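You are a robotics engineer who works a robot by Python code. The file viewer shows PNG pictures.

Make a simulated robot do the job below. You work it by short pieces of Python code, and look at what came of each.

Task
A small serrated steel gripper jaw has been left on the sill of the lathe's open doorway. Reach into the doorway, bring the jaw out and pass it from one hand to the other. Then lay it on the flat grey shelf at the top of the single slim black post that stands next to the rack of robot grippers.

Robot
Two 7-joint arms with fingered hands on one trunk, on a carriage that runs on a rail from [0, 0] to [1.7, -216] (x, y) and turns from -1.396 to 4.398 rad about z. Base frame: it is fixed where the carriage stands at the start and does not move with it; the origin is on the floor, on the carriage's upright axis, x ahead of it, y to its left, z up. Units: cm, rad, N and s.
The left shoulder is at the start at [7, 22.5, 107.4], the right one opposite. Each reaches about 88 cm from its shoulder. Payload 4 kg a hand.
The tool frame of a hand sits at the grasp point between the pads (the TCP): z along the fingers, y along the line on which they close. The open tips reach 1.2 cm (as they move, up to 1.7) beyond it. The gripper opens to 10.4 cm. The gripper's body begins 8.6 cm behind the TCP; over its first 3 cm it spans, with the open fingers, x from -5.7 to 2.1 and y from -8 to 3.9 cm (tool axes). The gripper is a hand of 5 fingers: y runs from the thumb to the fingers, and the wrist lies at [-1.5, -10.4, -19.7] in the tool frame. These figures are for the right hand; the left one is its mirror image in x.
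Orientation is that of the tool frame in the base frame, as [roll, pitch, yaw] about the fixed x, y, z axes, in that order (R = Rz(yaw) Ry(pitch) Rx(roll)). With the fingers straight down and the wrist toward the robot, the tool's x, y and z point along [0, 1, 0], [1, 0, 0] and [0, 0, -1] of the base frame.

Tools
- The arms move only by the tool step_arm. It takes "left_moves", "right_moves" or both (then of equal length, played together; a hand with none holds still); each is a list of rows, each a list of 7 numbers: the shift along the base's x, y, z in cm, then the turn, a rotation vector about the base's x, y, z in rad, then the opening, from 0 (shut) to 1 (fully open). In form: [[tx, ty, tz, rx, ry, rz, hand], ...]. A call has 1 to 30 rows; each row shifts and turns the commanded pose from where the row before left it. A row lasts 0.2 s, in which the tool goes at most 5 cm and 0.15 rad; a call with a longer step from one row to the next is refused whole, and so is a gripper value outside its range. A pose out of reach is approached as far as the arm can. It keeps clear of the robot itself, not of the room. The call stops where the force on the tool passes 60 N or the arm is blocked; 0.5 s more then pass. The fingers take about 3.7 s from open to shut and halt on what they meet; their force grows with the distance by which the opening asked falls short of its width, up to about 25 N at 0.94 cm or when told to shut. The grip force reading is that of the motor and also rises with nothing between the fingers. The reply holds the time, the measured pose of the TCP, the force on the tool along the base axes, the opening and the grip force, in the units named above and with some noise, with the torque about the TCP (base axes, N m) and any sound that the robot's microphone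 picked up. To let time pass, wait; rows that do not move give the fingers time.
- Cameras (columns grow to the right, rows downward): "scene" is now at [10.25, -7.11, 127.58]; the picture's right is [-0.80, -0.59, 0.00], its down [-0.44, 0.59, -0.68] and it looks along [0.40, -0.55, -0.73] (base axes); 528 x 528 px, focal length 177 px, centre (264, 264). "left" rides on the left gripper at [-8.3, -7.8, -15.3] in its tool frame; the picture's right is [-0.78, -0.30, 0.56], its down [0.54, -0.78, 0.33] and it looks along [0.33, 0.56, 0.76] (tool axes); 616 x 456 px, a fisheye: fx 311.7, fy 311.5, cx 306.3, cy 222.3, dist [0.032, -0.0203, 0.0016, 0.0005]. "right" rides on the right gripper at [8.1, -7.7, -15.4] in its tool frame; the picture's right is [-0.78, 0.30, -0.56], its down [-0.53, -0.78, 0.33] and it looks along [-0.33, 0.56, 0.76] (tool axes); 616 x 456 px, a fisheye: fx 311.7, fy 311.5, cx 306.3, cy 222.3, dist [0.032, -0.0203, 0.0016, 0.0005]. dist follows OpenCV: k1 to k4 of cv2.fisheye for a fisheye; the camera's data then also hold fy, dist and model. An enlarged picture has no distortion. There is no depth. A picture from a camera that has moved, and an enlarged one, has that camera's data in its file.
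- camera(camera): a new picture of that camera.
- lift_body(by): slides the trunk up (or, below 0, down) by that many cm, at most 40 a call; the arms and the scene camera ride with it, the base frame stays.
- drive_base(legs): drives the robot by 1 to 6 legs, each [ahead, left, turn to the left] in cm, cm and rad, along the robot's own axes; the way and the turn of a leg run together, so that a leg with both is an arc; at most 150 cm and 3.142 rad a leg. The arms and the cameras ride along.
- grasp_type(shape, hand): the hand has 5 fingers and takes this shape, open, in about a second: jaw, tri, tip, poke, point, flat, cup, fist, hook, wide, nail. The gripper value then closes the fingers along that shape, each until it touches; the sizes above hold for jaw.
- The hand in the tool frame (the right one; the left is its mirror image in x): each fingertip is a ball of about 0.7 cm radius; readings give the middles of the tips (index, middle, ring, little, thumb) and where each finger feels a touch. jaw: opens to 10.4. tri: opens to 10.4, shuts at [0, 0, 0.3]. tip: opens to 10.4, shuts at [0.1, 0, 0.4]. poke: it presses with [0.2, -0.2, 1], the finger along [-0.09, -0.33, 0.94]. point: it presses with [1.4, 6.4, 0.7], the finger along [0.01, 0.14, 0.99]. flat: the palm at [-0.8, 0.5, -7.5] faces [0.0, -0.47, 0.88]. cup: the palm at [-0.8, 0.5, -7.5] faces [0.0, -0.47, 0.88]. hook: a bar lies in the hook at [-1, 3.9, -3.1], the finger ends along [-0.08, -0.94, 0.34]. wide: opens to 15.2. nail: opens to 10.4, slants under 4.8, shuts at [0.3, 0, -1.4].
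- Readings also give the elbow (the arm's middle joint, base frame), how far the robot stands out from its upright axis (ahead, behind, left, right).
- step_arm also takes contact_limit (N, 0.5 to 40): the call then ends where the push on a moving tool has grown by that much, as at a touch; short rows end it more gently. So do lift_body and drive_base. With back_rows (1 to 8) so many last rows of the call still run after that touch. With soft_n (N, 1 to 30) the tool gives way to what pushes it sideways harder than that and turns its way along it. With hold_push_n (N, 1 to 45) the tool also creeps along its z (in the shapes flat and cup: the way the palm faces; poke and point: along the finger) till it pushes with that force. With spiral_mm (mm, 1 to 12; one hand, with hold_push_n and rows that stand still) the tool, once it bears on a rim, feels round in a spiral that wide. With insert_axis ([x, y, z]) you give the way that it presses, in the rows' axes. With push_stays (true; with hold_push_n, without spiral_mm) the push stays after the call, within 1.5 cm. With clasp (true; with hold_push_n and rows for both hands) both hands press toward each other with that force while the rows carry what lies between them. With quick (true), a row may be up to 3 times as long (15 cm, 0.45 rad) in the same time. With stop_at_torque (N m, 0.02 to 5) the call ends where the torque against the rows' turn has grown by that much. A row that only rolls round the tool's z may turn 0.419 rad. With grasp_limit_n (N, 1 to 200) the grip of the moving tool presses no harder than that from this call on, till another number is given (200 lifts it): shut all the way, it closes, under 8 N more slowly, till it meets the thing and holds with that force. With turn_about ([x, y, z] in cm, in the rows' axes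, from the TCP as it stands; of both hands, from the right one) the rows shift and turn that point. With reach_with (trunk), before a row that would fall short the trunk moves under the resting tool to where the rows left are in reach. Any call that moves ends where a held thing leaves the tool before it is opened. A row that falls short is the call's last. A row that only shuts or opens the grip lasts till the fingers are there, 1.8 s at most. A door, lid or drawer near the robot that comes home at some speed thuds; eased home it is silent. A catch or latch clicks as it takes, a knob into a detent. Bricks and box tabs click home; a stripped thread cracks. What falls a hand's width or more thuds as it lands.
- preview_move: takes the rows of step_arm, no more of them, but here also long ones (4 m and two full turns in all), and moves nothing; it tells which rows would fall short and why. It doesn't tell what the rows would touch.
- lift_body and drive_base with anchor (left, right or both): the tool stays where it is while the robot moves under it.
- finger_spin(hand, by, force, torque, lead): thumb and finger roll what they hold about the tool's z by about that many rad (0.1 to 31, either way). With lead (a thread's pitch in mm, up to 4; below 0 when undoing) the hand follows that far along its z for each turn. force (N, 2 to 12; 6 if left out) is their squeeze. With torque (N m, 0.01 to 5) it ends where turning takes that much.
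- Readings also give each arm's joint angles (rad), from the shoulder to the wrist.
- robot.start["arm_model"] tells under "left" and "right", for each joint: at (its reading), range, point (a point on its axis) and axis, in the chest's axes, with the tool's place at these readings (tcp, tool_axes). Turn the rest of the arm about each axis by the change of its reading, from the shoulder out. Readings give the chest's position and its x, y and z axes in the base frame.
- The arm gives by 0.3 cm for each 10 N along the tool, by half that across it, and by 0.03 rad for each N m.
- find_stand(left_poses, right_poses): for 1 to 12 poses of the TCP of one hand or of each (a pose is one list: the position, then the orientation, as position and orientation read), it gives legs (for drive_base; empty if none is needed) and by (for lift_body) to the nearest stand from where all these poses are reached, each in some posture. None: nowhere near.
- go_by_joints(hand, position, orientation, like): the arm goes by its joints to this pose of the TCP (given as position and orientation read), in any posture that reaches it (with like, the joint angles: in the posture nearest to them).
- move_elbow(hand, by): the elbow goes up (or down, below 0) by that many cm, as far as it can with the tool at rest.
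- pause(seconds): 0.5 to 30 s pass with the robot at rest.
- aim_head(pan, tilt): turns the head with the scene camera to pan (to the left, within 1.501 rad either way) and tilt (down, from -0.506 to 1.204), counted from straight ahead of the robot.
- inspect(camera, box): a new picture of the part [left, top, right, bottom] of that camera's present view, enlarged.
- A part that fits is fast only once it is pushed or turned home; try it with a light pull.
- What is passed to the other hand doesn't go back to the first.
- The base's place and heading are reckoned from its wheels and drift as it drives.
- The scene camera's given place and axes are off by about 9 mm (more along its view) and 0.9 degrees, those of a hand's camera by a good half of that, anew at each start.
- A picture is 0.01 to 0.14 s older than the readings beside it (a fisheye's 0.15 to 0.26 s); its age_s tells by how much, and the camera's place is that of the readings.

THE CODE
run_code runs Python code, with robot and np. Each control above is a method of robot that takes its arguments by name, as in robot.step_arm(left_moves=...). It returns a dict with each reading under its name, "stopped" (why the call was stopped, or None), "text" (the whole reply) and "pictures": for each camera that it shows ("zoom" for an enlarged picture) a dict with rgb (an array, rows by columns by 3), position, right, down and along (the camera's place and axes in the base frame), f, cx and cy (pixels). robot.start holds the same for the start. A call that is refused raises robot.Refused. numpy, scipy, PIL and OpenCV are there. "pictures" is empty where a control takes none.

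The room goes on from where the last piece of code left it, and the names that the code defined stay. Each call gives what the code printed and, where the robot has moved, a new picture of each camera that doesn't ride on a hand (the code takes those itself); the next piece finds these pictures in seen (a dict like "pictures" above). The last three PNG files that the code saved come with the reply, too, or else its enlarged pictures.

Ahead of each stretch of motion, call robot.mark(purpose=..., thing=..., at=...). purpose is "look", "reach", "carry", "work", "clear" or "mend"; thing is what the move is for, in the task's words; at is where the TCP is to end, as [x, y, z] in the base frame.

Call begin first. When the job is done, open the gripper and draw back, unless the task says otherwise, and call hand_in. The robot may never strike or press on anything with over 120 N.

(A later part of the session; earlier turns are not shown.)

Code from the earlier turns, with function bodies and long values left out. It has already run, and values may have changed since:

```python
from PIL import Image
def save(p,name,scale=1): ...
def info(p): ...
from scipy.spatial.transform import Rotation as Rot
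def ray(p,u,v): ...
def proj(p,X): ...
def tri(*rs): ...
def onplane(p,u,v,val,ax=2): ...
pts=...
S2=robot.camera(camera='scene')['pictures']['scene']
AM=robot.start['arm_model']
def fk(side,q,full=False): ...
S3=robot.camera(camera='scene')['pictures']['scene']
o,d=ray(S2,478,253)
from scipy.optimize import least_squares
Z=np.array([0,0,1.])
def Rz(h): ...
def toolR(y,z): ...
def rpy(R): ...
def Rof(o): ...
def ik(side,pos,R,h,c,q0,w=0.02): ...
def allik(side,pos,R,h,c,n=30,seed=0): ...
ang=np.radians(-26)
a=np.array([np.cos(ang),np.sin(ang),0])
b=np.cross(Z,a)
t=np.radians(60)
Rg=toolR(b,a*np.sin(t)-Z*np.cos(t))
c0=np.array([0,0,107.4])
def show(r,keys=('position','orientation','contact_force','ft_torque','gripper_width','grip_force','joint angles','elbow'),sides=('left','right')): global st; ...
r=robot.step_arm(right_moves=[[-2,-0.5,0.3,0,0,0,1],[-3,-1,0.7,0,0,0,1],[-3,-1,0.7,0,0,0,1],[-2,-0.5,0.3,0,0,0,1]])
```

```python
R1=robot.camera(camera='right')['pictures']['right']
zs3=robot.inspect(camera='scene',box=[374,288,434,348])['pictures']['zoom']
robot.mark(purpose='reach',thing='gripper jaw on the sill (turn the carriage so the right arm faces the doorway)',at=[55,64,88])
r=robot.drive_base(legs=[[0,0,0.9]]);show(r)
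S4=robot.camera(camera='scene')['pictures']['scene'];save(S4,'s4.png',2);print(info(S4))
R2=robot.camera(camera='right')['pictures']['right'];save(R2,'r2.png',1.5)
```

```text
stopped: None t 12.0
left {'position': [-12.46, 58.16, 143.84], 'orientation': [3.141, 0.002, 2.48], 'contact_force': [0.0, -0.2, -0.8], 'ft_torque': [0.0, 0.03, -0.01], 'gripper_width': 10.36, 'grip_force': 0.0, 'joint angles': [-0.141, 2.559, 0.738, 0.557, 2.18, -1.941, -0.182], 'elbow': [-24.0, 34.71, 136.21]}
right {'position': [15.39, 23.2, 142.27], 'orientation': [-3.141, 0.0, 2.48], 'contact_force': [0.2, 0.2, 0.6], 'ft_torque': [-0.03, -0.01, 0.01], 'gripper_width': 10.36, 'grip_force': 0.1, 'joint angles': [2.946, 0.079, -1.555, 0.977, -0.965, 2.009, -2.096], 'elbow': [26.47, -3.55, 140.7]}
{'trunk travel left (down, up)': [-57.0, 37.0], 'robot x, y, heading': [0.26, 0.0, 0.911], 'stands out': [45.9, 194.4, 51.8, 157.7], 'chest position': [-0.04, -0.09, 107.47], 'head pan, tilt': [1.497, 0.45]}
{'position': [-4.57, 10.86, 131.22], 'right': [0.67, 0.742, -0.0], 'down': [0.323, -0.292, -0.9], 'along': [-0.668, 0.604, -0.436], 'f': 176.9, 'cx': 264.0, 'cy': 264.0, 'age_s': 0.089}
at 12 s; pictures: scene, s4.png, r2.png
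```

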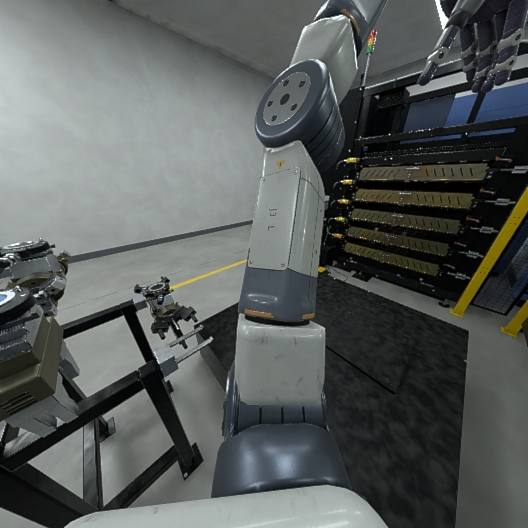

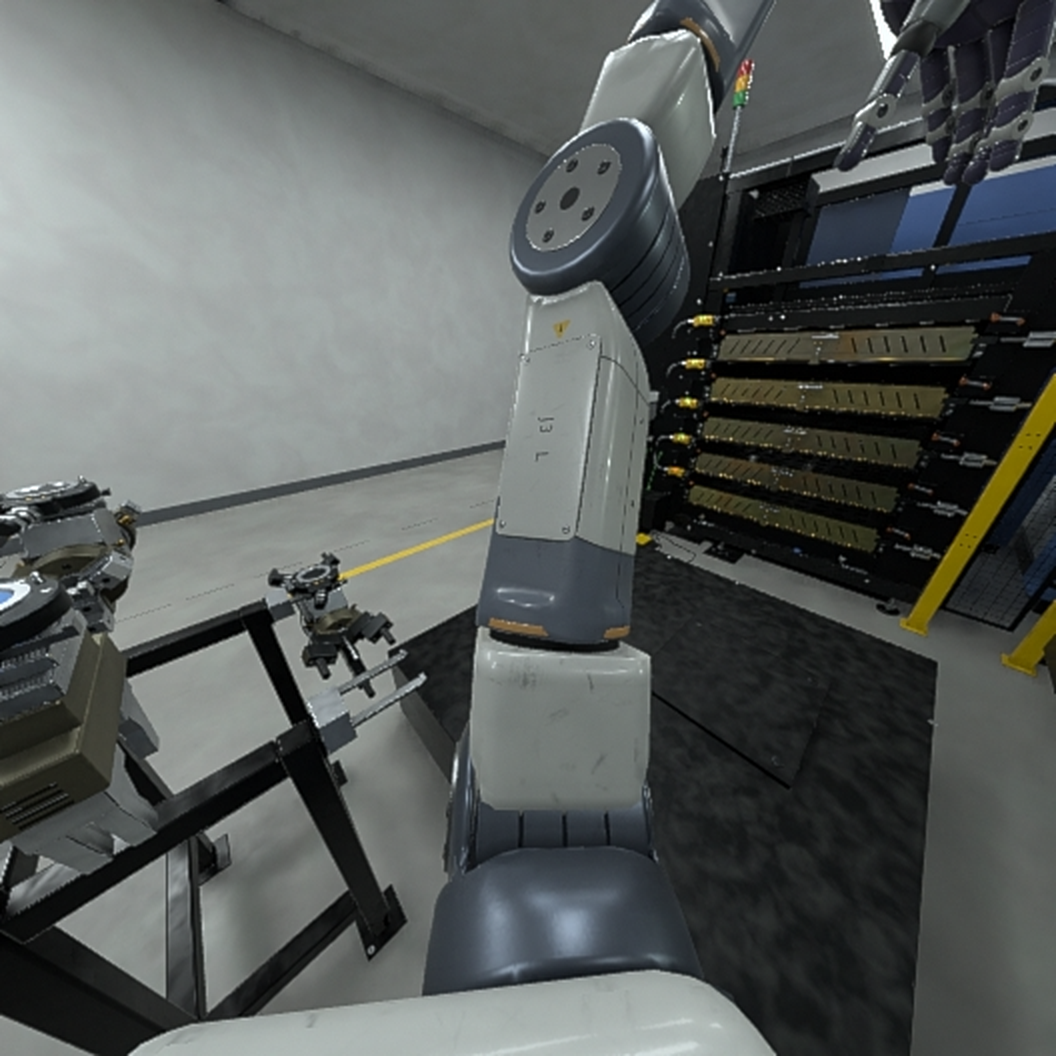

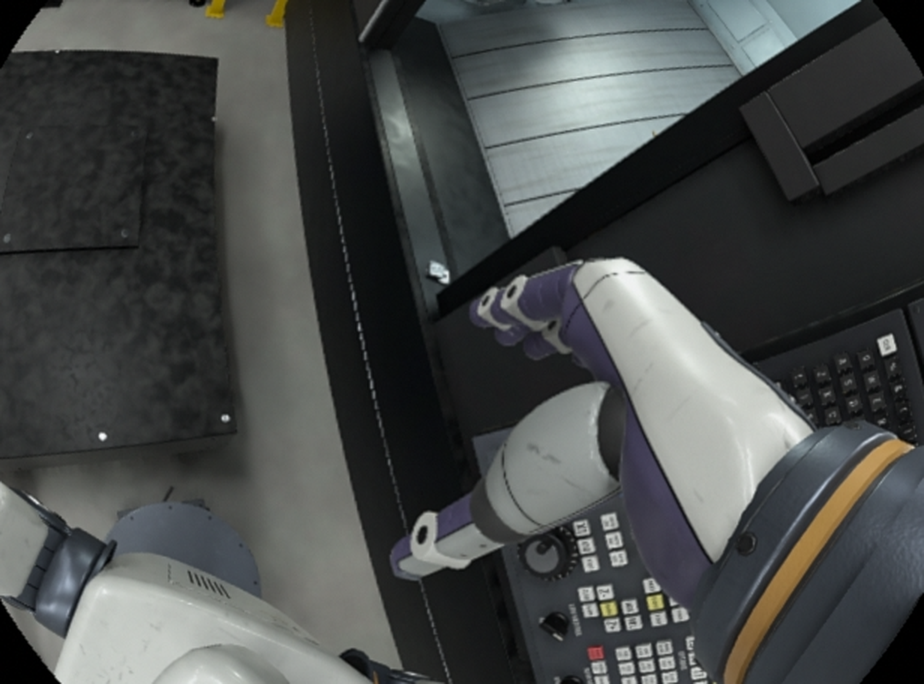

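```python
zr2=robot.inspect(camera='right',box=[262,152,322,212])['pictures']['zoom'];save(zr2,'zr2.png',1.5)
r=robot.drive_base(legs=[[0,0,0.66]]);show(r)
S5=robot.camera(camera='scene')['pictures']['scene'];save(S5,'s5.png',2);print(info(S5))
R3=robot.camera(camera='right')['pictures']['right'];save(R3,'r3.png',1.5)
```

```text
stopped: None t 14.3
left {'position': [-45.57, 38.31, 143.7], 'orientation': [-3.141, 0.002, 3.141], 'contact_force': [0.2, -0.2, 0.0], 'ft_torque': [-0.02, 0.02, 0.0], 'gripper_width': 10.36, 'grip_force': 0.1, 'joint angles': [-0.141, 2.559, 0.738, 0.557, 2.18, -1.941, -0.182], 'elbow': [-40.08, 12.65, 136.24]}
right {'position': [-2.01, 27.92, 142.2], 'orientation': [-3.142, -0.001, -3.141], 'contact_force': [-0.3, 0.6, 0.4], 'ft_torque': [-0.01, 0.03, 0.0], 'gripper_width': 10.36, 'grip_force': 0.0, 'joint angles': [2.946, 0.079, -1.555, 0.977, -0.965, 2.009, -2.096], 'elbow': [23.29, 13.39, 140.88]}
{'trunk travel left (down, up)': [-57.0, 37.0], 'robot x, y, heading': [0.18, -0.0, 1.566], 'stands out': [45.9, 238.1, 51.8, 30.0], 'chest position': [-0.03, -0.06, 107.47], 'head pan, tilt': [1.497, 0.45]}
{'position': [-10.26, 5.78, 131.22], 'right': [0.074, 0.997, -0.0], 'down': [0.434, -0.032, -0.9], 'along': [-0.898, 0.066, -0.435], 'f': 176.9, 'cx': 264.0, 'cy': 264.0, 'age_s': 0.086}
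at 14 s; pictures: scene, zr2.png, s5.png, r3.png
```

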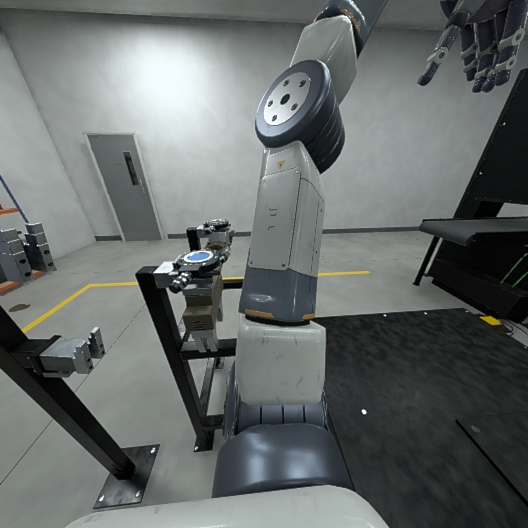

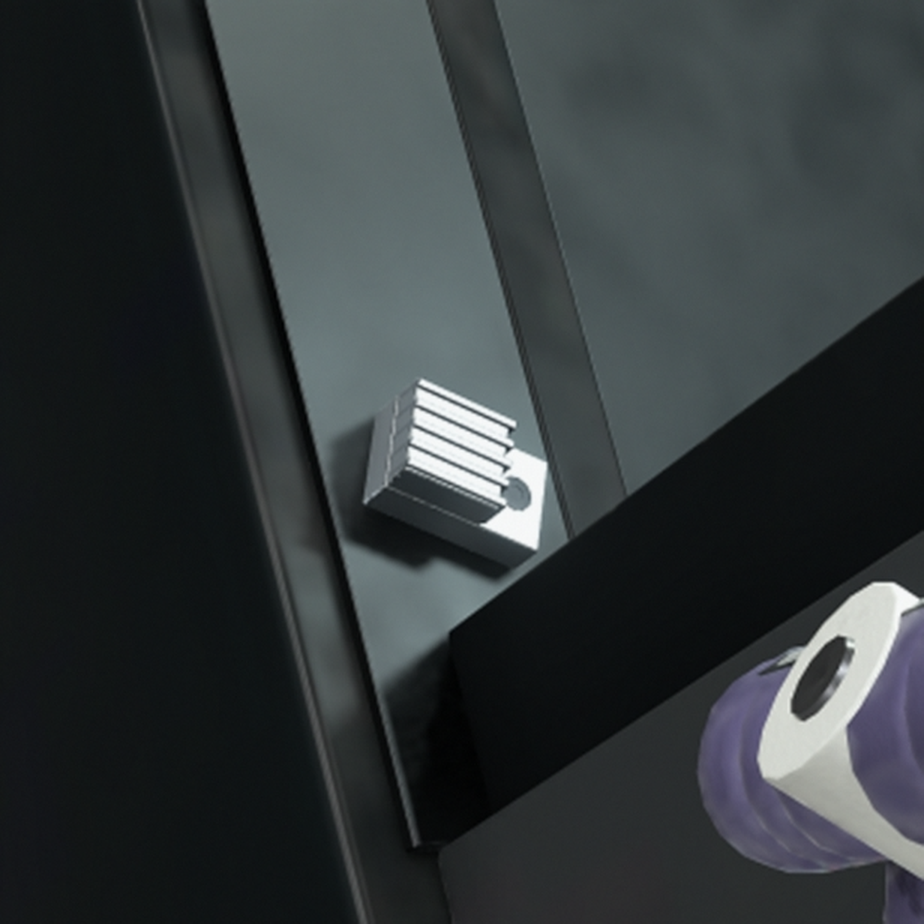

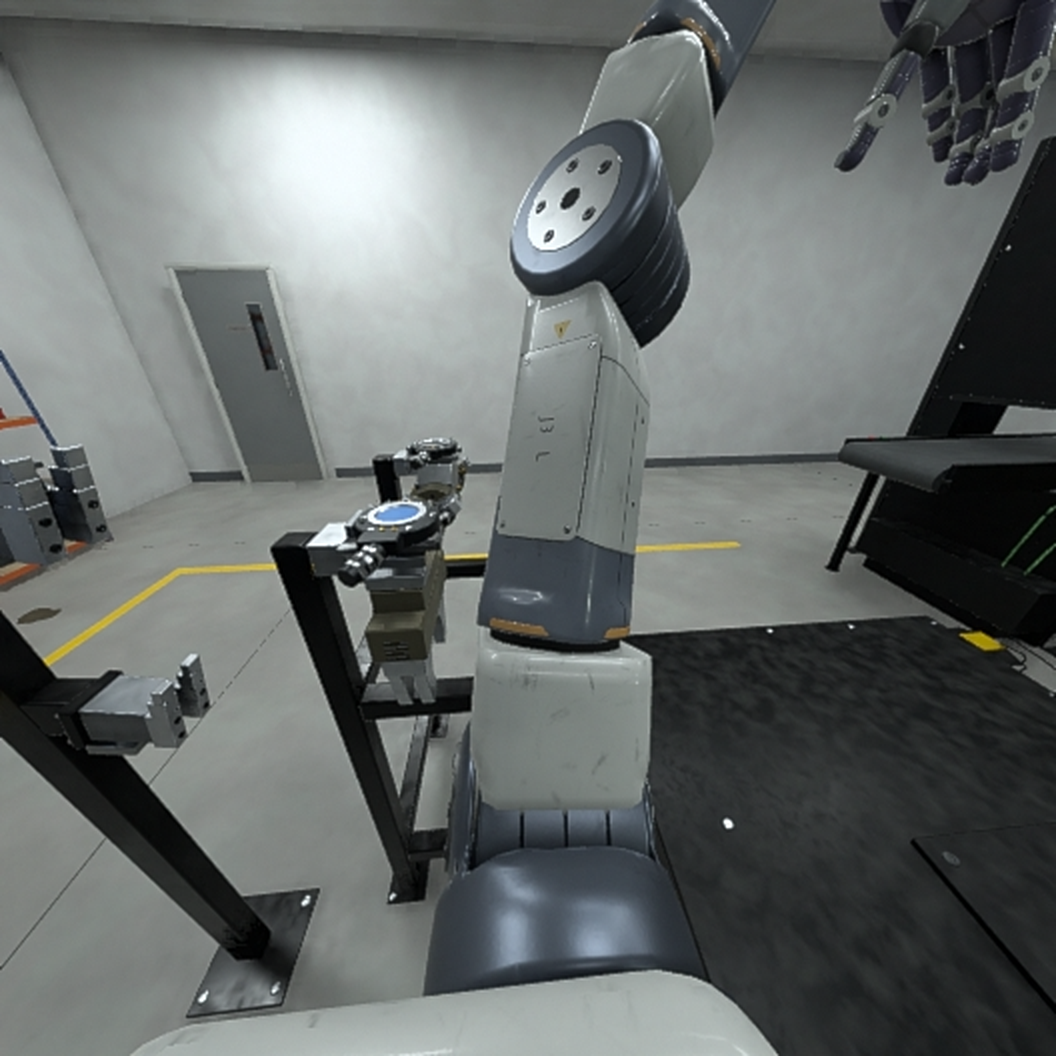

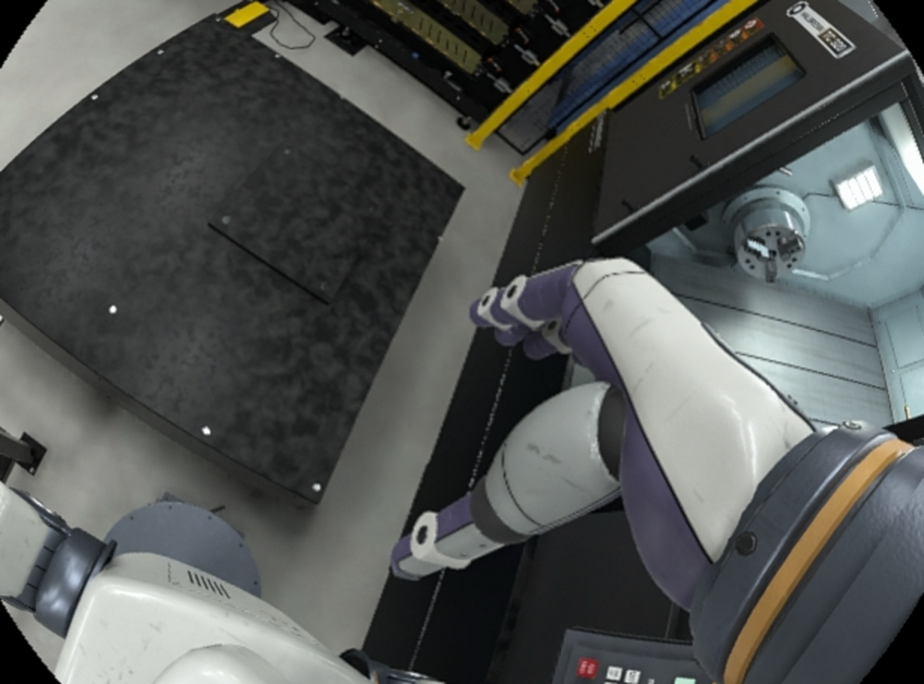

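```python
zs5=robot.inspect(camera='scene',box=[0,200,120,320])['pictures']['zoom'];save(zs5,'zs5.png',1.6)
Image.fromarray(S2['rgb'][220:330,440:528]).resize((88*8,110*8),Image.LANCZOS).save('s2c.png')
print('post foot',onplane(S5,124,472,0),'rack foot',onplane(S5,203,446,0),'rack foot2',onplane(S4,190,463,0))
print('blue',tri(ray(S5,198,257),ray(S4,0,300)))
print('far top',tri(ray(S5,217,222),ray(S4,24,245)))
print('near corner',onplane(S4,150,368,onplane(S4,190,463,0)[0],0))
print('mid gripper',tri(ray(S5,84,372),ray(S2,512,440)))
L5=robot.camera(camera='left')['pictures']['left'];save(L5,'l5.png',1.5)
s2=1.5
for k,v in {'hole':(zr2,515/s2,494/s2),'botcorner':(zr2,363/s2,505/s2),'topfar':(zr2,419/s2,380/s2),'topfar2':(zr2,516/s2,424/s2),'jambfoot':(zr2,450/s2,634/s2),'sillcorner':(zr2,414/s2,846/s2)}.items():
    pts[k].append(v)
    print(k,tri(*[ray(*a_) for a_ in pts[k]]),tri(ray(*v),ray(*pts[k][1])))
```

```text
post foot [-49.4   -61.081   0.   ] rack foot [-56.183 -24.188   0.   ] rack foot2 [-57.569   7.645   0.   ]
blue (array([-87.185, -18.633,  98.975]), [0.52, 0.52])
far top (array([-99.803, -11.045, 111.498]), [0.27, 0.27])
near corner [-57.569   8.158  75.039]
mid gripper (array([-41.678, -37.106,  88.349]), [0.61, 0.61])
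hole (array([65.751, 58.987, 80.761]), [0.46, 0.51, 0.68, 0.45]) (array([66.959, 60.056, 78.451]), [0.23, 0.23])
botcorner (array([61.215, 59.237, 79.208]), [0.5, 0.55, 0.65, 0.42]) (array([62.355, 60.314, 76.835]), [0.26, 0.26])
topfar (array([62.495, 62.223, 81.77 ]), [0.47, 0.61, 0.6, 0.41]) (array([63.768, 63.411, 79.298]), [0.23, 0.23])
topfar2 (array([65.478, 60.774, 81.962]), [0.49, 0.59, 0.62, 0.4]) (array([66.774, 61.882, 79.592]), [0.24, 0.24])
jambfoot (array([63.077, 54.953, 79.327]), [0.49, 0.57, 0.62, 0.44]) (array([64.394, 56.003, 76.8  ]), [0.28, 0.28])
sillcorner (array([60.25 , 48.484, 79.012]), [0.52, 0.45, 0.66, 0.46]) (array([61.529, 49.418, 76.415]), [0.19, 0.19])
at 14 s; pictures: zs5.png, s2c.png, l5.png
```

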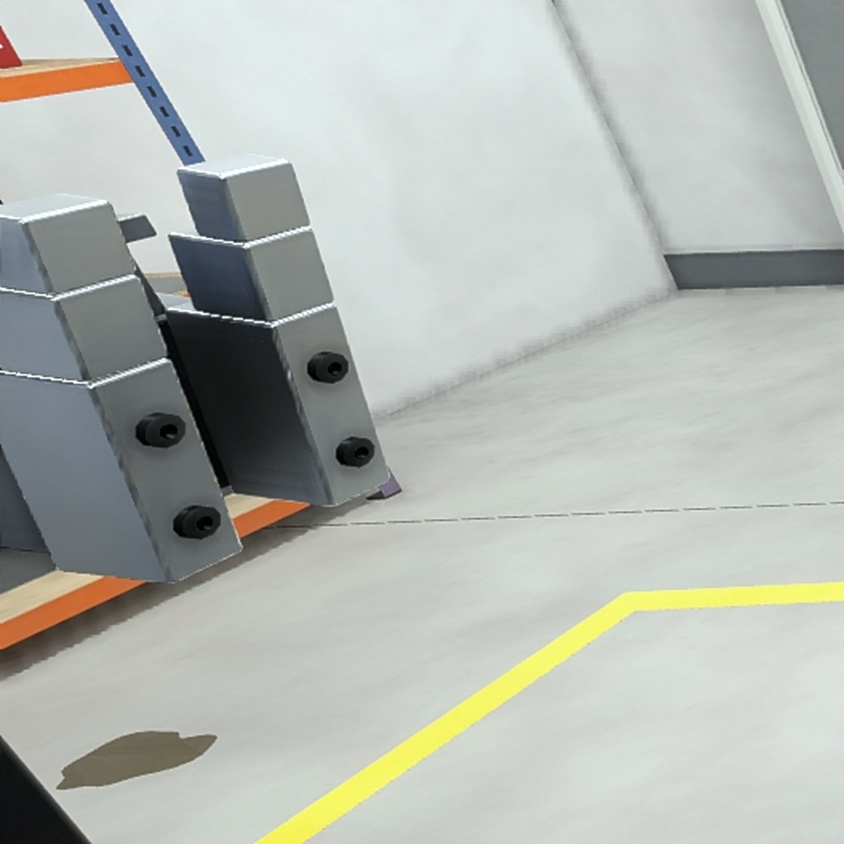

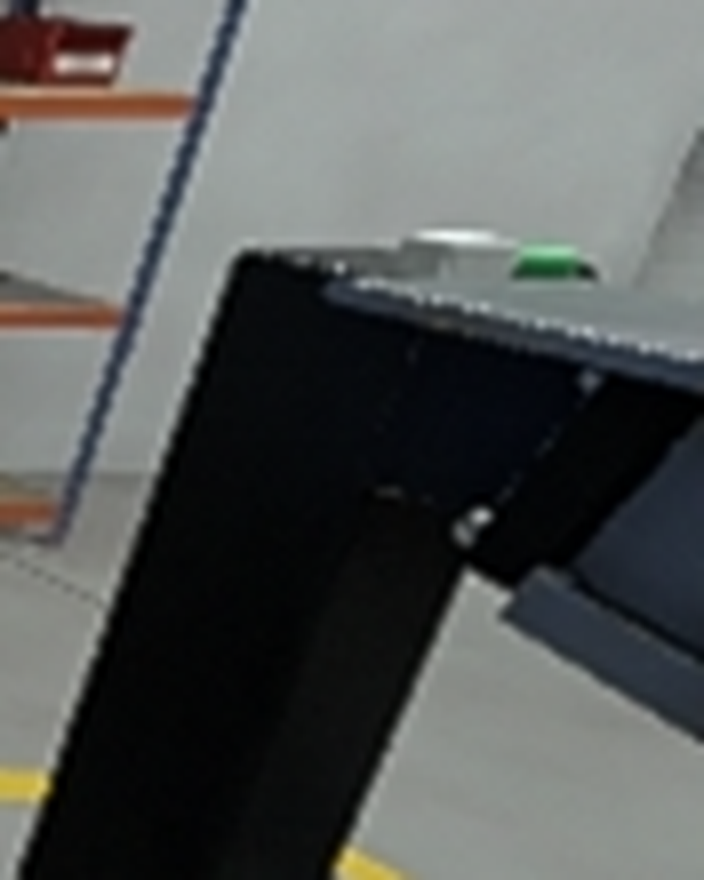

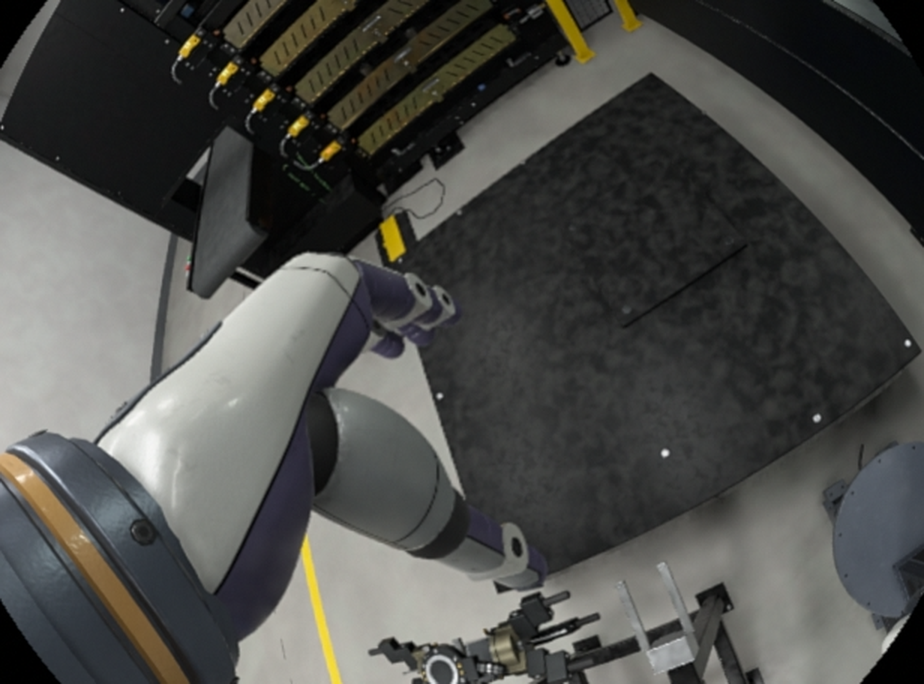

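```python
h=1.569;c0=np.array(st['chest position'])
t=np.radians(58);Rg=toolR(b,a*np.sin(t)-Z*np.cos(t))
G0=np.array([63.3,61.0,79.5])
pre=G0-Rg[:,2]*14+Z*3;print(pre,rpy(Rg))
qr=np.array(st['right_joint angles'])
def simpath(side,q0,q1,h,c,n=11):
    p0=Rz(h)@fk(side,q0)[0]+c;p1=Rz(h)@fk(side,q1)[0]+c;u=(p1-p0)/np.linalg.norm(p1-p0)
    for s_ in np.linspace(0,1,n):
        p,R,P,A=fk(side,q0+(q1-q0)*s_,True);W=lambda x:Rz(h)@x+c
        print(round(s_,1),'tcp',np.round(W(p)),'wrist',np.round(W(P[5])),'elbow',np.round(W(P[3])),'dev',round(np.linalg.norm(np.cross(W(p)-p0,u))))
for seed in ([0.8,0.3,0,1.06,-0.7,-1.2,-0.1],[1.0,0.5,-0.8,1.06,-0.1,-1.4,0.3]):
    qpre,e=ik('right',pre,Rg,h,c0,np.array(seed));print(qpre,e)
    simpath('right',qr,qpre,h,c0)
print(robot.preview_move(right_moves=[list(pre-np.array(st['right_position']))+list(Rot.from_matrix(Rg@Rof(st['right_orientation']).T).as_rotvec())+[1]])['text'])
```

```text
[52.629 66.205 89.919] [3.141592653589793, 1.0122909661567112, 2.6878070480712672]
[ 0.924  0.252 -0.048  1.105 -0.811 -1.477 -0.205] 6.262650120577412e-06
0.0 tcp [ -2.  28. 142.] wrist [ -1.  17. 162.] elbow [ 23.  13. 141.] dev 0
0.1 tcp [-11.  32. 143.] wrist [  0.  24. 161.] elbow [ 24.  20. 139.] dev 9
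0.2 tcp [-17.  35. 147.] wrist [  2.  31. 158.] elbow [ 24.  26. 136.] dev 14
0.3 tcp [-18.  39. 153.] wrist [  5.  38. 155.] elbow [ 25.  31. 132.] dev 18
0.4 tcp [-13.  45. 160.] wrist [  7.  45. 151.] elbow [ 26.  35. 127.] dev 25
0.5 tcp [ -3.  55. 162.] wrist [ 11.  51. 145.] elbow [ 27.  38. 121.] dev 34
0.6 tcp [ 10.  67. 158.] wrist [ 15.  56. 139.] elbow [ 28.  40. 114.] dev 41
0.7 tcp [ 25.  76. 146.] wrist [ 19.  61. 131.] elbow [ 28.  40. 108.] dev 41
0.8 tcp [ 38.  79. 129.] wrist [ 24.  64. 122.] elbow [ 29.  40. 101.] dev 34
0.9 tcp [ 48.  76. 108.] wrist [ 29.  65. 112.] elbow [30. 38. 95.] dev 19
1.0 tcp [53. 66. 90.] wrist [ 34.  64. 102.] elbow [31. 34. 89.] dev 0
[ 1.1    0.609 -0.803  1.105 -0.144 -1.67   0.162] 4.5009769352898306e-05
0.0 tcp [ -2.  28. 142.] wrist [ -1.  17. 162.] elbow [ 23.  13. 141.] dev 0
0.1 tcp [ -9.  33. 143.] wrist [  2.  26. 161.] elbow [ 25.  19. 139.] dev 9
0.2 tcp [-14.  38. 147.] wrist [  5.  34. 158.] elbow [ 27.  25. 136.] dev 15
0.3 tcp [-14.  44. 153.] wrist [  8.  41. 154.] elbow [ 29.  29. 132.] dev 22
0.4 tcp [ -8.  53. 157.] wrist [ 12.  48. 149.] elbow [ 30.  33. 128.] dev 30
0.5 tcp [  2.  64. 157.] wrist [ 15.  54. 143.] elbow [ 32.  36. 122.] dev 38
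0.6 tcp [ 15.  74. 151.] wrist [ 19.  59. 135.] elbow [ 34.  38. 117.] dev 43
0.7 tcp [ 28.  81. 138.] wrist [ 22.  62. 127.] elbow [ 36.  38. 111.] dev 41
0.8 tcp [ 40.  82. 121.] wrist [ 26.  64. 119.] elbow [ 37.  37. 106.] dev 31
0.9 tcp [ 48.  77. 104.] wrist [ 30.  65. 110.] elbow [ 39.  36. 100.] dev 17
1.0 tcp [53. 66. 90.] wrist [ 34.  64. 102.] elbow [41. 33. 96.] dev 0
every row is in reach
right fingertips at the last pose, as now bent (base frame): [[55.0, 71.3, 89.3], [55.9, 71.0, 90.7], [56.4, 70.7, 92.4], [55.6, 70.9, 94.6], [50.1, 60.7, 89.9]]
at 14 s; pictures: scene
```

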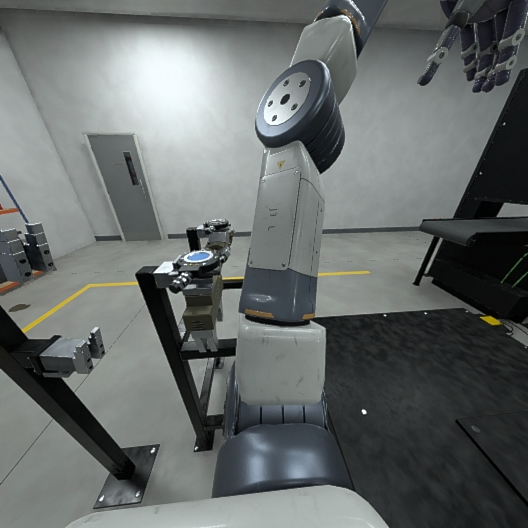

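```python
from scipy.optimize import minimize
def fkfast(side,q):
    m=AM[side];R=np.eye(3);t=np.zeros(3);P=[]
    for i in range(7):
        ax=AX[side][i];p=PT[side][i];P.append(R@p+t)
        d=q[i]-m['at'][i];K=KK[side][i];Ri=np.eye(3)+np.sin(d)*K+(1-np.cos(d))*K@K
        t=t+R@(p-Ri@p);R=R@Ri
    return R@np.array(m['tcp'])+t,R@np.array(m['tool_axes']).T,np.array(P)
AX={s_:[np.array(x)/np.linalg.norm(x) for x in AM[s_]['axis']] for s_ in AM};PT={s_:np.array(AM[s_]['point']) for s_ in AM}
KK={s_:[np.array([[0,-x[2],x[1]],[x[2],0,-x[0]],[-x[1],x[0],0]]) for x in AX[s_]] for s_ in AM}
def seg(side,q0,q1,n=9):
    o=[fkfast(side,q0+(q1-q0)*s_) for s_ in np.linspace(0,1,n)]
    T=np.array([x[0] for x in o]);E=np.array([x[2][3] for x in o]);u=T[-1]-T[0];u/=np.linalg.norm(u)
    rot=sum(np.arccos(np.clip((np.trace(o[i][1].T@o[i+1][1])-1)/2,-1,1)) for i in range(n-1))
    return np.linalg.norm(np.diff(T,axis=0),axis=1).sum(),np.linalg.norm(np.cross(T-T[0],u),axis=1).max(),min(T[0,2],T[-1,2])-T[:,2].min(),E,T,rot
qpre,e=ik('right',pre,Rg,h,c0,np.array([0.8,0.3,0,1.06,-0.7,-1.2,-0.1]))
def cost(qm):
    c=0
    for q0,q1 in((qr,qm),(qm,qpre)):
        L,dv,sk,E,T,rot=seg('right',q0,q1)
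        c+=L+5*rot+max(0,dv-14)**2+max(0,sk-2)**2+3*np.sum((q1-q0)**2)+np.sum(np.maximum(0,-E[:,1]-27)**2*(E[:,2]>-5))+np.sum(np.maximum(0,27-T[:,0])**2)
    return c
lo,hi=np.array(AM['right']['range']).T
res=minimize(cost,(qr+qpre)/2,bounds=list(zip(lo+0.15,hi-0.15)),method='L-BFGS-B');qm=res.x;print(qm,res.fun)
simpath('right',qr,qm,h,c0,6);simpath('right',qm,qpre,h,c0,6)
```

```text
[ 1.825  0.167 -1.286  0.545 -1.105  0.282 -1.139] 209.24158563336775
0.0 tcp [ -2.  28. 142.] wrist [ -1.  17. 162.] elbow [ 23.  13. 141.] dev 0
0.2 tcp [ -8.  38. 144.] wrist [  2.  29. 161.] elbow [ 24.  21. 139.] dev 8
0.4 tcp [-11.  50. 146.] wrist [  6.  41. 157.] elbow [ 24.  27. 135.] dev 13
0.6 tcp [-10.  62. 146.] wrist [  9.  52. 150.] elbow [ 25.  33. 130.] dev 14
0.8 tcp [ -4.  75. 143.] wrist [ 13.  61. 140.] elbow [ 26.  37. 123.] dev 10
1.0 tcp [  5.  86. 135.] wrist [ 17.  68. 128.] elbow [ 26.  40. 117.] dev 0
0.0 tcp [  5.  86. 135.] wrist [ 17.  68. 128.] elbow [ 26.  40. 117.] dev 0
0.2 tcp [ 12.  87. 135.] wrist [ 17.  69. 122.] elbow [ 27.  40. 111.] dev 5
0.4 tcp [ 23.  87. 129.] wrist [ 18.  69. 117.] elbow [ 28.  40. 105.] dev 10
0.6 tcp [ 36.  84. 119.] wrist [ 22.  68. 112.] elbow [ 29.  39. 100.] dev 12
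0.8 tcp [ 47.  77. 104.] wrist [ 27.  67. 107.] elbow [30. 37. 94.] dev 9
1.0 tcp [53. 66. 90.] wrist [ 34.  64. 102.] elbow [31. 34. 89.] dev 0
at 14 s; pictures: none, as the robot has not moved
```

```python
robot.mark(purpose='reach',thing='gripper jaw on the sill of the doorway',at=G0.tolist())
robot.aim_head(pan=-0.7,tilt=0.55)
r=robot.grasp_type(shape='tip',hand='right');print(r['right_fingertips'])
pm,Rm=fk('right',qm);pm=Rz(h)@pm+c0;Rm=Rz(h)@Rm
r=robot.go_by_joints(hand='right',position=pm.tolist(),orientation=rpy(Rm),like=qm.tolist());show(r)
if r['stopped'] is None:
    r=robot.go_by_joints(hand='right',position=pre.tolist(),orientation=rpy(Rg),like=qpre.tolist());show(r)
R6=robot.camera(camera='right')['pictures']['right'];save(R6,'r6.png',1.5);print(info(R6),proj(R6,[64.8,60.2,79.5]))
```

```text
[[0.11, 5.8, 0.3], [-0.93, -0.41, -4.2], [-2.57, -0.82, -5.01], [-3.57, -0.91, -5.51], [0.05, -5.82, 0.18]]
Traceback (most recent call last):
  File "code16", line 6, in <module>
    r=robot.go_by_joints(hand='right',position=pm.tolist(),orientation=rpy(Rm),like=qm.tolist());show(r)
Refused: it found no way there; nothing moved
at 18 s; pictures: scene
```

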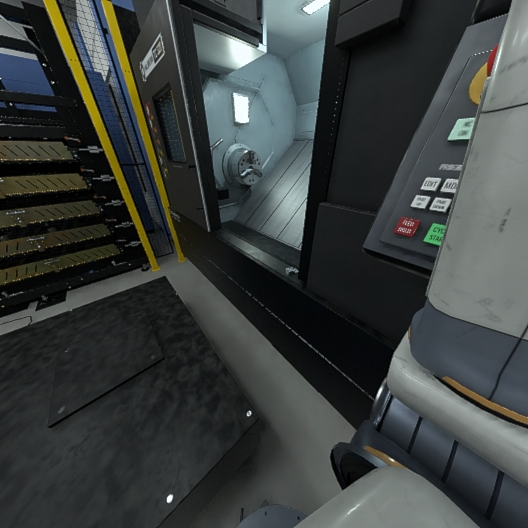

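```python
def rows_through(p0,R0,g0,wps,step=4.5,turn=0.14):
    # wps: list of (pos,R,opening); resampled into even rows
    P=[np.array(p0,float)]+[np.array(w[0],float) for w in wps];Rs=[R0]+[w[1] for w in wps];g=[g0]+[w[2] for w in wps]
    cost=[max(np.linalg.norm(P[i+1]-P[i])/step,np.linalg.norm(Rot.from_matrix(Rs[i+1]@Rs[i].T).as_rotvec())/turn,1e-6) for i in range(len(wps))]
    S=np.r_[0,np.cumsum(cost)];n=max(1,int(np.ceil(S[-1])));rows=[];pp,Rp=P[0],Rs[0]
    for s_ in np.linspace(0,S[-1],n+1)[1:]:
        i=min(np.searchsorted(S,s_-1e-9)-1,len(wps)-1);f=(s_-S[i])/cost[i]
        p=P[i]+f*(P[i+1]-P[i]);R=Rot.from_rotvec(f*Rot.from_matrix(Rs[i+1]@Rs[i].T).as_rotvec()).as_matrix()@Rs[i]
        rows.append([float(x) for x in np.r_[p-pp,Rot.from_matrix(R@Rp.T).as_rotvec(),np.clip(g[i]+f*(g[i+1]-g[i]),0,1)]]);pp,Rp=p,R
    return rows
def pose(side): return np.array(st[side+'_position']),Rof(st[side+'_orientation'])
def wfk(side,q):
    p,R=fk(side,q);return Rz(h)@p+c0,Rot.from_matrix(Rz(h)@R).as_matrix()
zs6=robot.inspect(camera='scene',box=[262,240,322,300])['pictures']['zoom']
rows=rows_through(*pose('right'),1,[(*wfk('right',qr+(qm-qr)*s_),1) for s_ in (0.2,0.4,0.55)])
print(len(rows),robot.preview_move(right_moves=rows)['text'])
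r=robot.step_arm(right_moves=rows);show(r);print(qr+(qm-qr)*0.55)
```

```text
10 every row is in reach
right fingertips at the last pose, as now bent (base frame): [[-10.9, 64.3, 144.7], [-6.6, 58.2, 146.5], [-5.4, 57.4, 145.3], [-4.7, 57.0, 144.4], [-11.3, 53.1, 147.9]]
stopped: None t 20.2
left {'position': [-45.53, 38.35, 143.75], 'orientation': [-3.141, 0.002, 3.141], 'contact_force': [-0.2, 0.2, 0.9], 'ft_torque': [0.02, 0.02, -0.01], 'gripper_width': 10.36, 'grip_force': 0.1, 'joint angles': [-0.14, 2.557, 0.738, 0.56, 2.18, -1.939, -0.182], 'elbow': [-40.07, 12.6, 136.12]}
right {'position': [-10.79, 58.67, 146.2], 'orientation': [-2.241, -1.197, 2.236], 'contact_force': [0.7, 0.0, 0.3], 'ft_torque': [0.05, -0.01, -0.04], 'gripper_width': 10.41, 'grip_force': 0.0, 'joint angles': [2.372, 0.134, -1.52, 0.745, -0.92, 1.025, -1.59], 'elbow': [24.94, 30.97, 131.82]}
{"right joints allow a turn about the tool's z of": [0.175, -1.222], 'trunk travel left (down, up)': [-57.0, 37.0], 'robot x, y, heading': [0.18, -0.0, 1.567], 'stands out': [65.4, 238.1, 51.9, 31.9], 'chest position': [-0.04, 0.1, 107.55], 'head pan, tilt': [-0.7, 0.55]}
[ 2.33   0.128 -1.407  0.739 -1.042  1.059 -1.569]
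at 20 s; pictures: scene, 047_zoom.png
```

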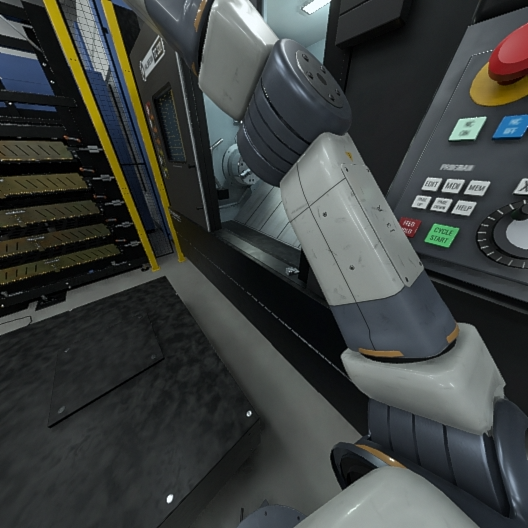

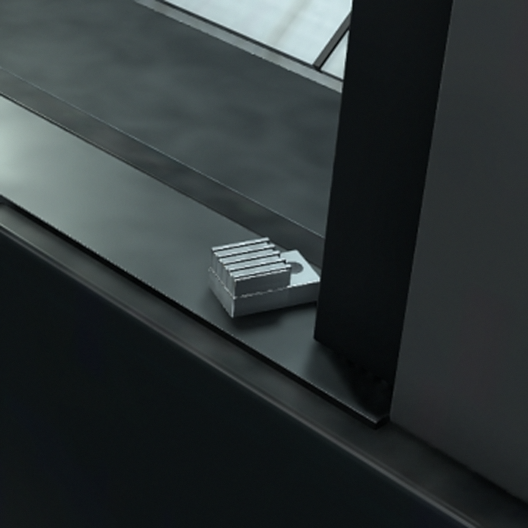

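```python
def bez(q0,qc,q1,n=15): return [(1-s_)**2*q0+2*s_*(1-s_)*qc+s_**2*q1 for s_ in np.linspace(0,1,n)]
def planbez(side,q0,q1,extra=None):
    lo,hi=np.array(AM[side]['range']).T
    def cost(qc):
        Q=np.array(bez(q0,qc,q1,11));o=[fkfast(side,q) for q in Q]
        T=np.array([x[0] for x in o]);E=np.array([x[2][3] for x in o])
        rot=sum(np.arccos(np.clip((np.trace(o[i][1].T@o[i+1][1])-1)/2,-1,1)) for i in range(10))
        return np.linalg.norm(np.diff(T,axis=0),axis=1).sum()+10*rot+40*np.sum(np.diff(Q,axis=0)**2)+200*np.sum(np.maximum(0,0.7-Q[1:,3])**2)+(extra(T,E) if extra else 0)
    res=minimize(cost,(q0+q1)/2,bounds=list(zip(lo,hi)),method='L-BFGS-B')
    return bez(q0,res.x,q1)
qr=np.array(st['right_joint angles'])
Q=planbez('right',qr,qpre,lambda T,E:np.sum(np.maximum(0,-E[:,1]-28)**2*(E[:,2]>-5)))
for q in Q:
    p,R,P,A=fk('right',q,True);print(np.round(q,2),np.round(Rz(h)@p+c0),np.round(Rz(h)@P[3]+c0))
rows=rows_through(*pose('right'),1,[(*wfk('right',q),1) for q in Q[1:]],step=4.8,turn=0.145)
print(len(rows),robot.preview_move(right_moves=rows[:30])['text'])
```

```text
[ 2.37  0.13 -1.52  0.74 -0.92  1.02 -1.59] [-11.  59. 146.] [ 25.  30. 132.]
[ 2.24  0.14 -1.46  0.79 -0.94  0.8  -1.5 ] [-12.  63. 145.] [ 25.  33. 129.]
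[ 2.1   0.15 -1.39  0.83 -0.96  0.59 -1.42] [-12.  66. 144.] [ 26.  36. 125.]
[ 1.98  0.16 -1.32  0.87 -0.98  0.38 -1.33] [-11.  70. 143.] [ 26.  38. 121.]
[ 1.86  0.17 -1.24  0.91 -0.99  0.18 -1.24] [ -8.  72. 143.] [ 27.  39. 118.]
[ 1.74  0.18 -1.15  0.94 -0.99 -0.01 -1.14] [ -4.  75. 141.] [ 27.  40. 114.]
[ 1.63  0.19 -1.06  0.97 -0.99 -0.2  -1.05] [  2.  78. 140.] [ 27.  40. 110.]
[ 1.52  0.2  -0.96  1.   -0.99 -0.38 -0.95] [  9.  80. 137.] [ 28.  41. 107.]
[ 1.42  0.21 -0.85  1.02 -0.98 -0.56 -0.85] [ 16.  81. 133.] [ 28.  40. 104.]
[ 1.33  0.22 -0.73  1.05 -0.96 -0.73 -0.75] [ 24.  82. 127.] [ 29.  40. 101.]
[ 1.24  0.22 -0.61  1.06 -0.94 -0.89 -0.64] [ 32.  81. 121.] [29. 39. 98.]
[ 1.15  0.23 -0.48  1.08 -0.92 -1.05 -0.54] [ 39.  79. 113.] [29. 38. 96.]
[ 1.07  0.24 -0.34  1.09 -0.89 -1.2  -0.43] [ 45.  76. 105.] [30. 37. 93.]
[ 0.99  0.25 -0.2   1.1  -0.85 -1.34 -0.32] [49. 71. 97.] [30. 36. 91.]
[ 0.92  0.25 -0.05  1.11 -0.81 -1.48 -0.21] [53. 66. 90.] [31. 34. 89.]
29 every row is in reach
right fingertips at the last pose, as now bent (base frame): [[55.3, 71.4, 89.9], [49.3, 67.4, 93.3], [49.3, 67.1, 95.1], [49.3, 66.9, 96.3], [50.1, 60.8, 89.9]]
at 20 s; pictures: scene
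```

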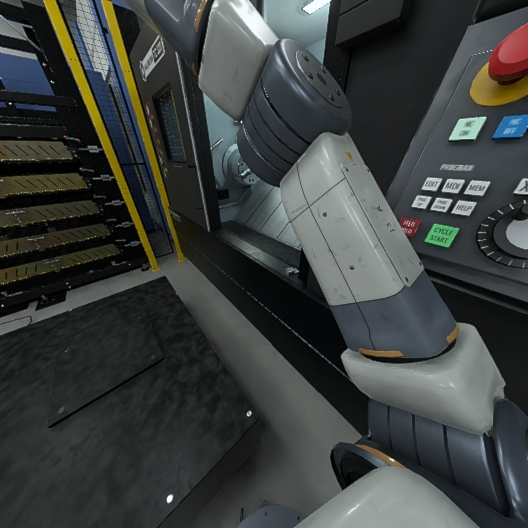

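```python
def zoomat(cam,X,half=35):
    p=robot.camera(camera=cam)['pictures'][cam];u,v=proj(p,X);H,W=p['rgb'].shape[:2]
    u=np.clip(u,half,W-half);v=np.clip(v,half,H-half)
    return p,robot.inspect(camera=cam,box=[int(u-half),int(v-half),int(u+half),int(v+half)])['pictures']['zoom']
J=np.array([64.8,60.2,79.5])
r=robot.step_arm(right_moves=rows_through(*pose('right'),1,[(*wfk('right',q),1) for q in Q[1:9]],step=4.8,turn=0.145));show(r,sides=['right'])
if r['stopped'] is None and np.abs(np.array(r['right_joint angles'])-Q[8]).max()<0.6:
    r=robot.step_arm(right_moves=rows_through(*pose('right'),1,[(*wfk('right',q),g) for q,g in zip(Q[9:13],(0.95,0.9,0.82,0.75))],step=4.8,turn=0.145));show(r,sides=['right'])
    R6,zr6=zoomat('right',J,45);st6=r
    if r['stopped'] is None:
        r=robot.step_arm(right_moves=rows_through(*pose('right'),0.75,[(*wfk('right',Q[13]),0.65),(pre,Rg,0.56)],step=4,turn=0.12));show(r,sides=['right'])
        R7,zr7=zoomat('right',J,70);st7=r
        save(zr6,'zr6.png',1.5);save(R7,'r7.png',1.5);save(zr7,'zr7.png',1.5);print(r['right_fingertips'])
```

```text
stopped: None t 24.0
right {'position': [16.15, 81.25, 132.62], 'orientation': [-0.184, 0.492, 0.389], 'contact_force': [-0.1, 0.6, -0.5], 'ft_torque': [-0.02, -0.01, -0.02], 'gripper_width': 10.41, 'grip_force': 0.0, 'joint angles': [1.309, 0.054, -0.471, 1.019, -1.127, -0.382, -1.079], 'elbow': [23.57, 40.53, 100.3]}
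{"right joints allow a turn about the tool's z of": [0.175, -1.047], 'trunk travel left (down, up)': [-57.0, 37.0], 'robot x, y, heading': [0.18, -0.0, 1.567], 'stands out': [87.6, 238.1, 51.9, 30.5], 'chest position': [0.03, -0.01, 107.36], 'head pan, tilt': [-0.7, 0.55]}
stopped: None t 26.3
right {'position': [44.57, 75.78, 105.28], 'orientation': [2.119, 1.456, 2.105], 'contact_force': [-0.1, -0.5, 0.3], 'ft_torque': [0.05, 0.01, -0.01], 'gripper_width': 8.5, 'grip_force': 0.1, 'joint angles': [1.058, 0.215, -0.297, 1.096, -0.925, -1.175, -0.447], 'elbow': [29.09, 37.1, 92.85]}
{"right joints allow a turn about the tool's z of": [1.222, -1.047], 'trunk travel left (down, up)': [-57.0, 37.0], 'robot x, y, heading': [0.18, -0.0, 1.567], 'stands out': [81.0, 238.1, 51.9, 46.1], 'chest position': [-0.06, 0.01, 107.46], 'head pan, tilt': [-0.7, 0.55]}
stopped: None t 28.6
right {'position': [52.69, 66.16, 90.03], 'orientation': [-3.139, 1.011, 2.695], 'contact_force': [0.3, -0.3, -0.2], 'ft_torque': [0.01, -0.01, 0.01], 'gripper_width': 5.92, 'grip_force': 0.1, 'joint angles': [0.916, 0.23, -0.002, 1.121, -0.845, -1.457, -0.234], 'elbow': [30.28, 34.44, 88.94]}
{"right joints allow a turn about the tool's z of": [1.047, -1.222], 'trunk travel left (down, up)': [-57.0, 37.0], 'robot x, y, heading': [0.18, -0.0, 1.567], 'stands out': [73.2, 238.1, 51.9, 55.8], 'chest position': [-0.06, 0.02, 107.46], 'head pan, tilt': [-0.7, 0.55]}
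[[-0.07, 3.65, 0.52], [-0.9, -0.35, -4.68], [-2.57, -0.73, -5.6], [-3.55, -0.79, -6.14], [-0.03, -3.49, 0.27]]
at 29 s; pictures: scene, zr6.png, r7.png, zr7.png
```

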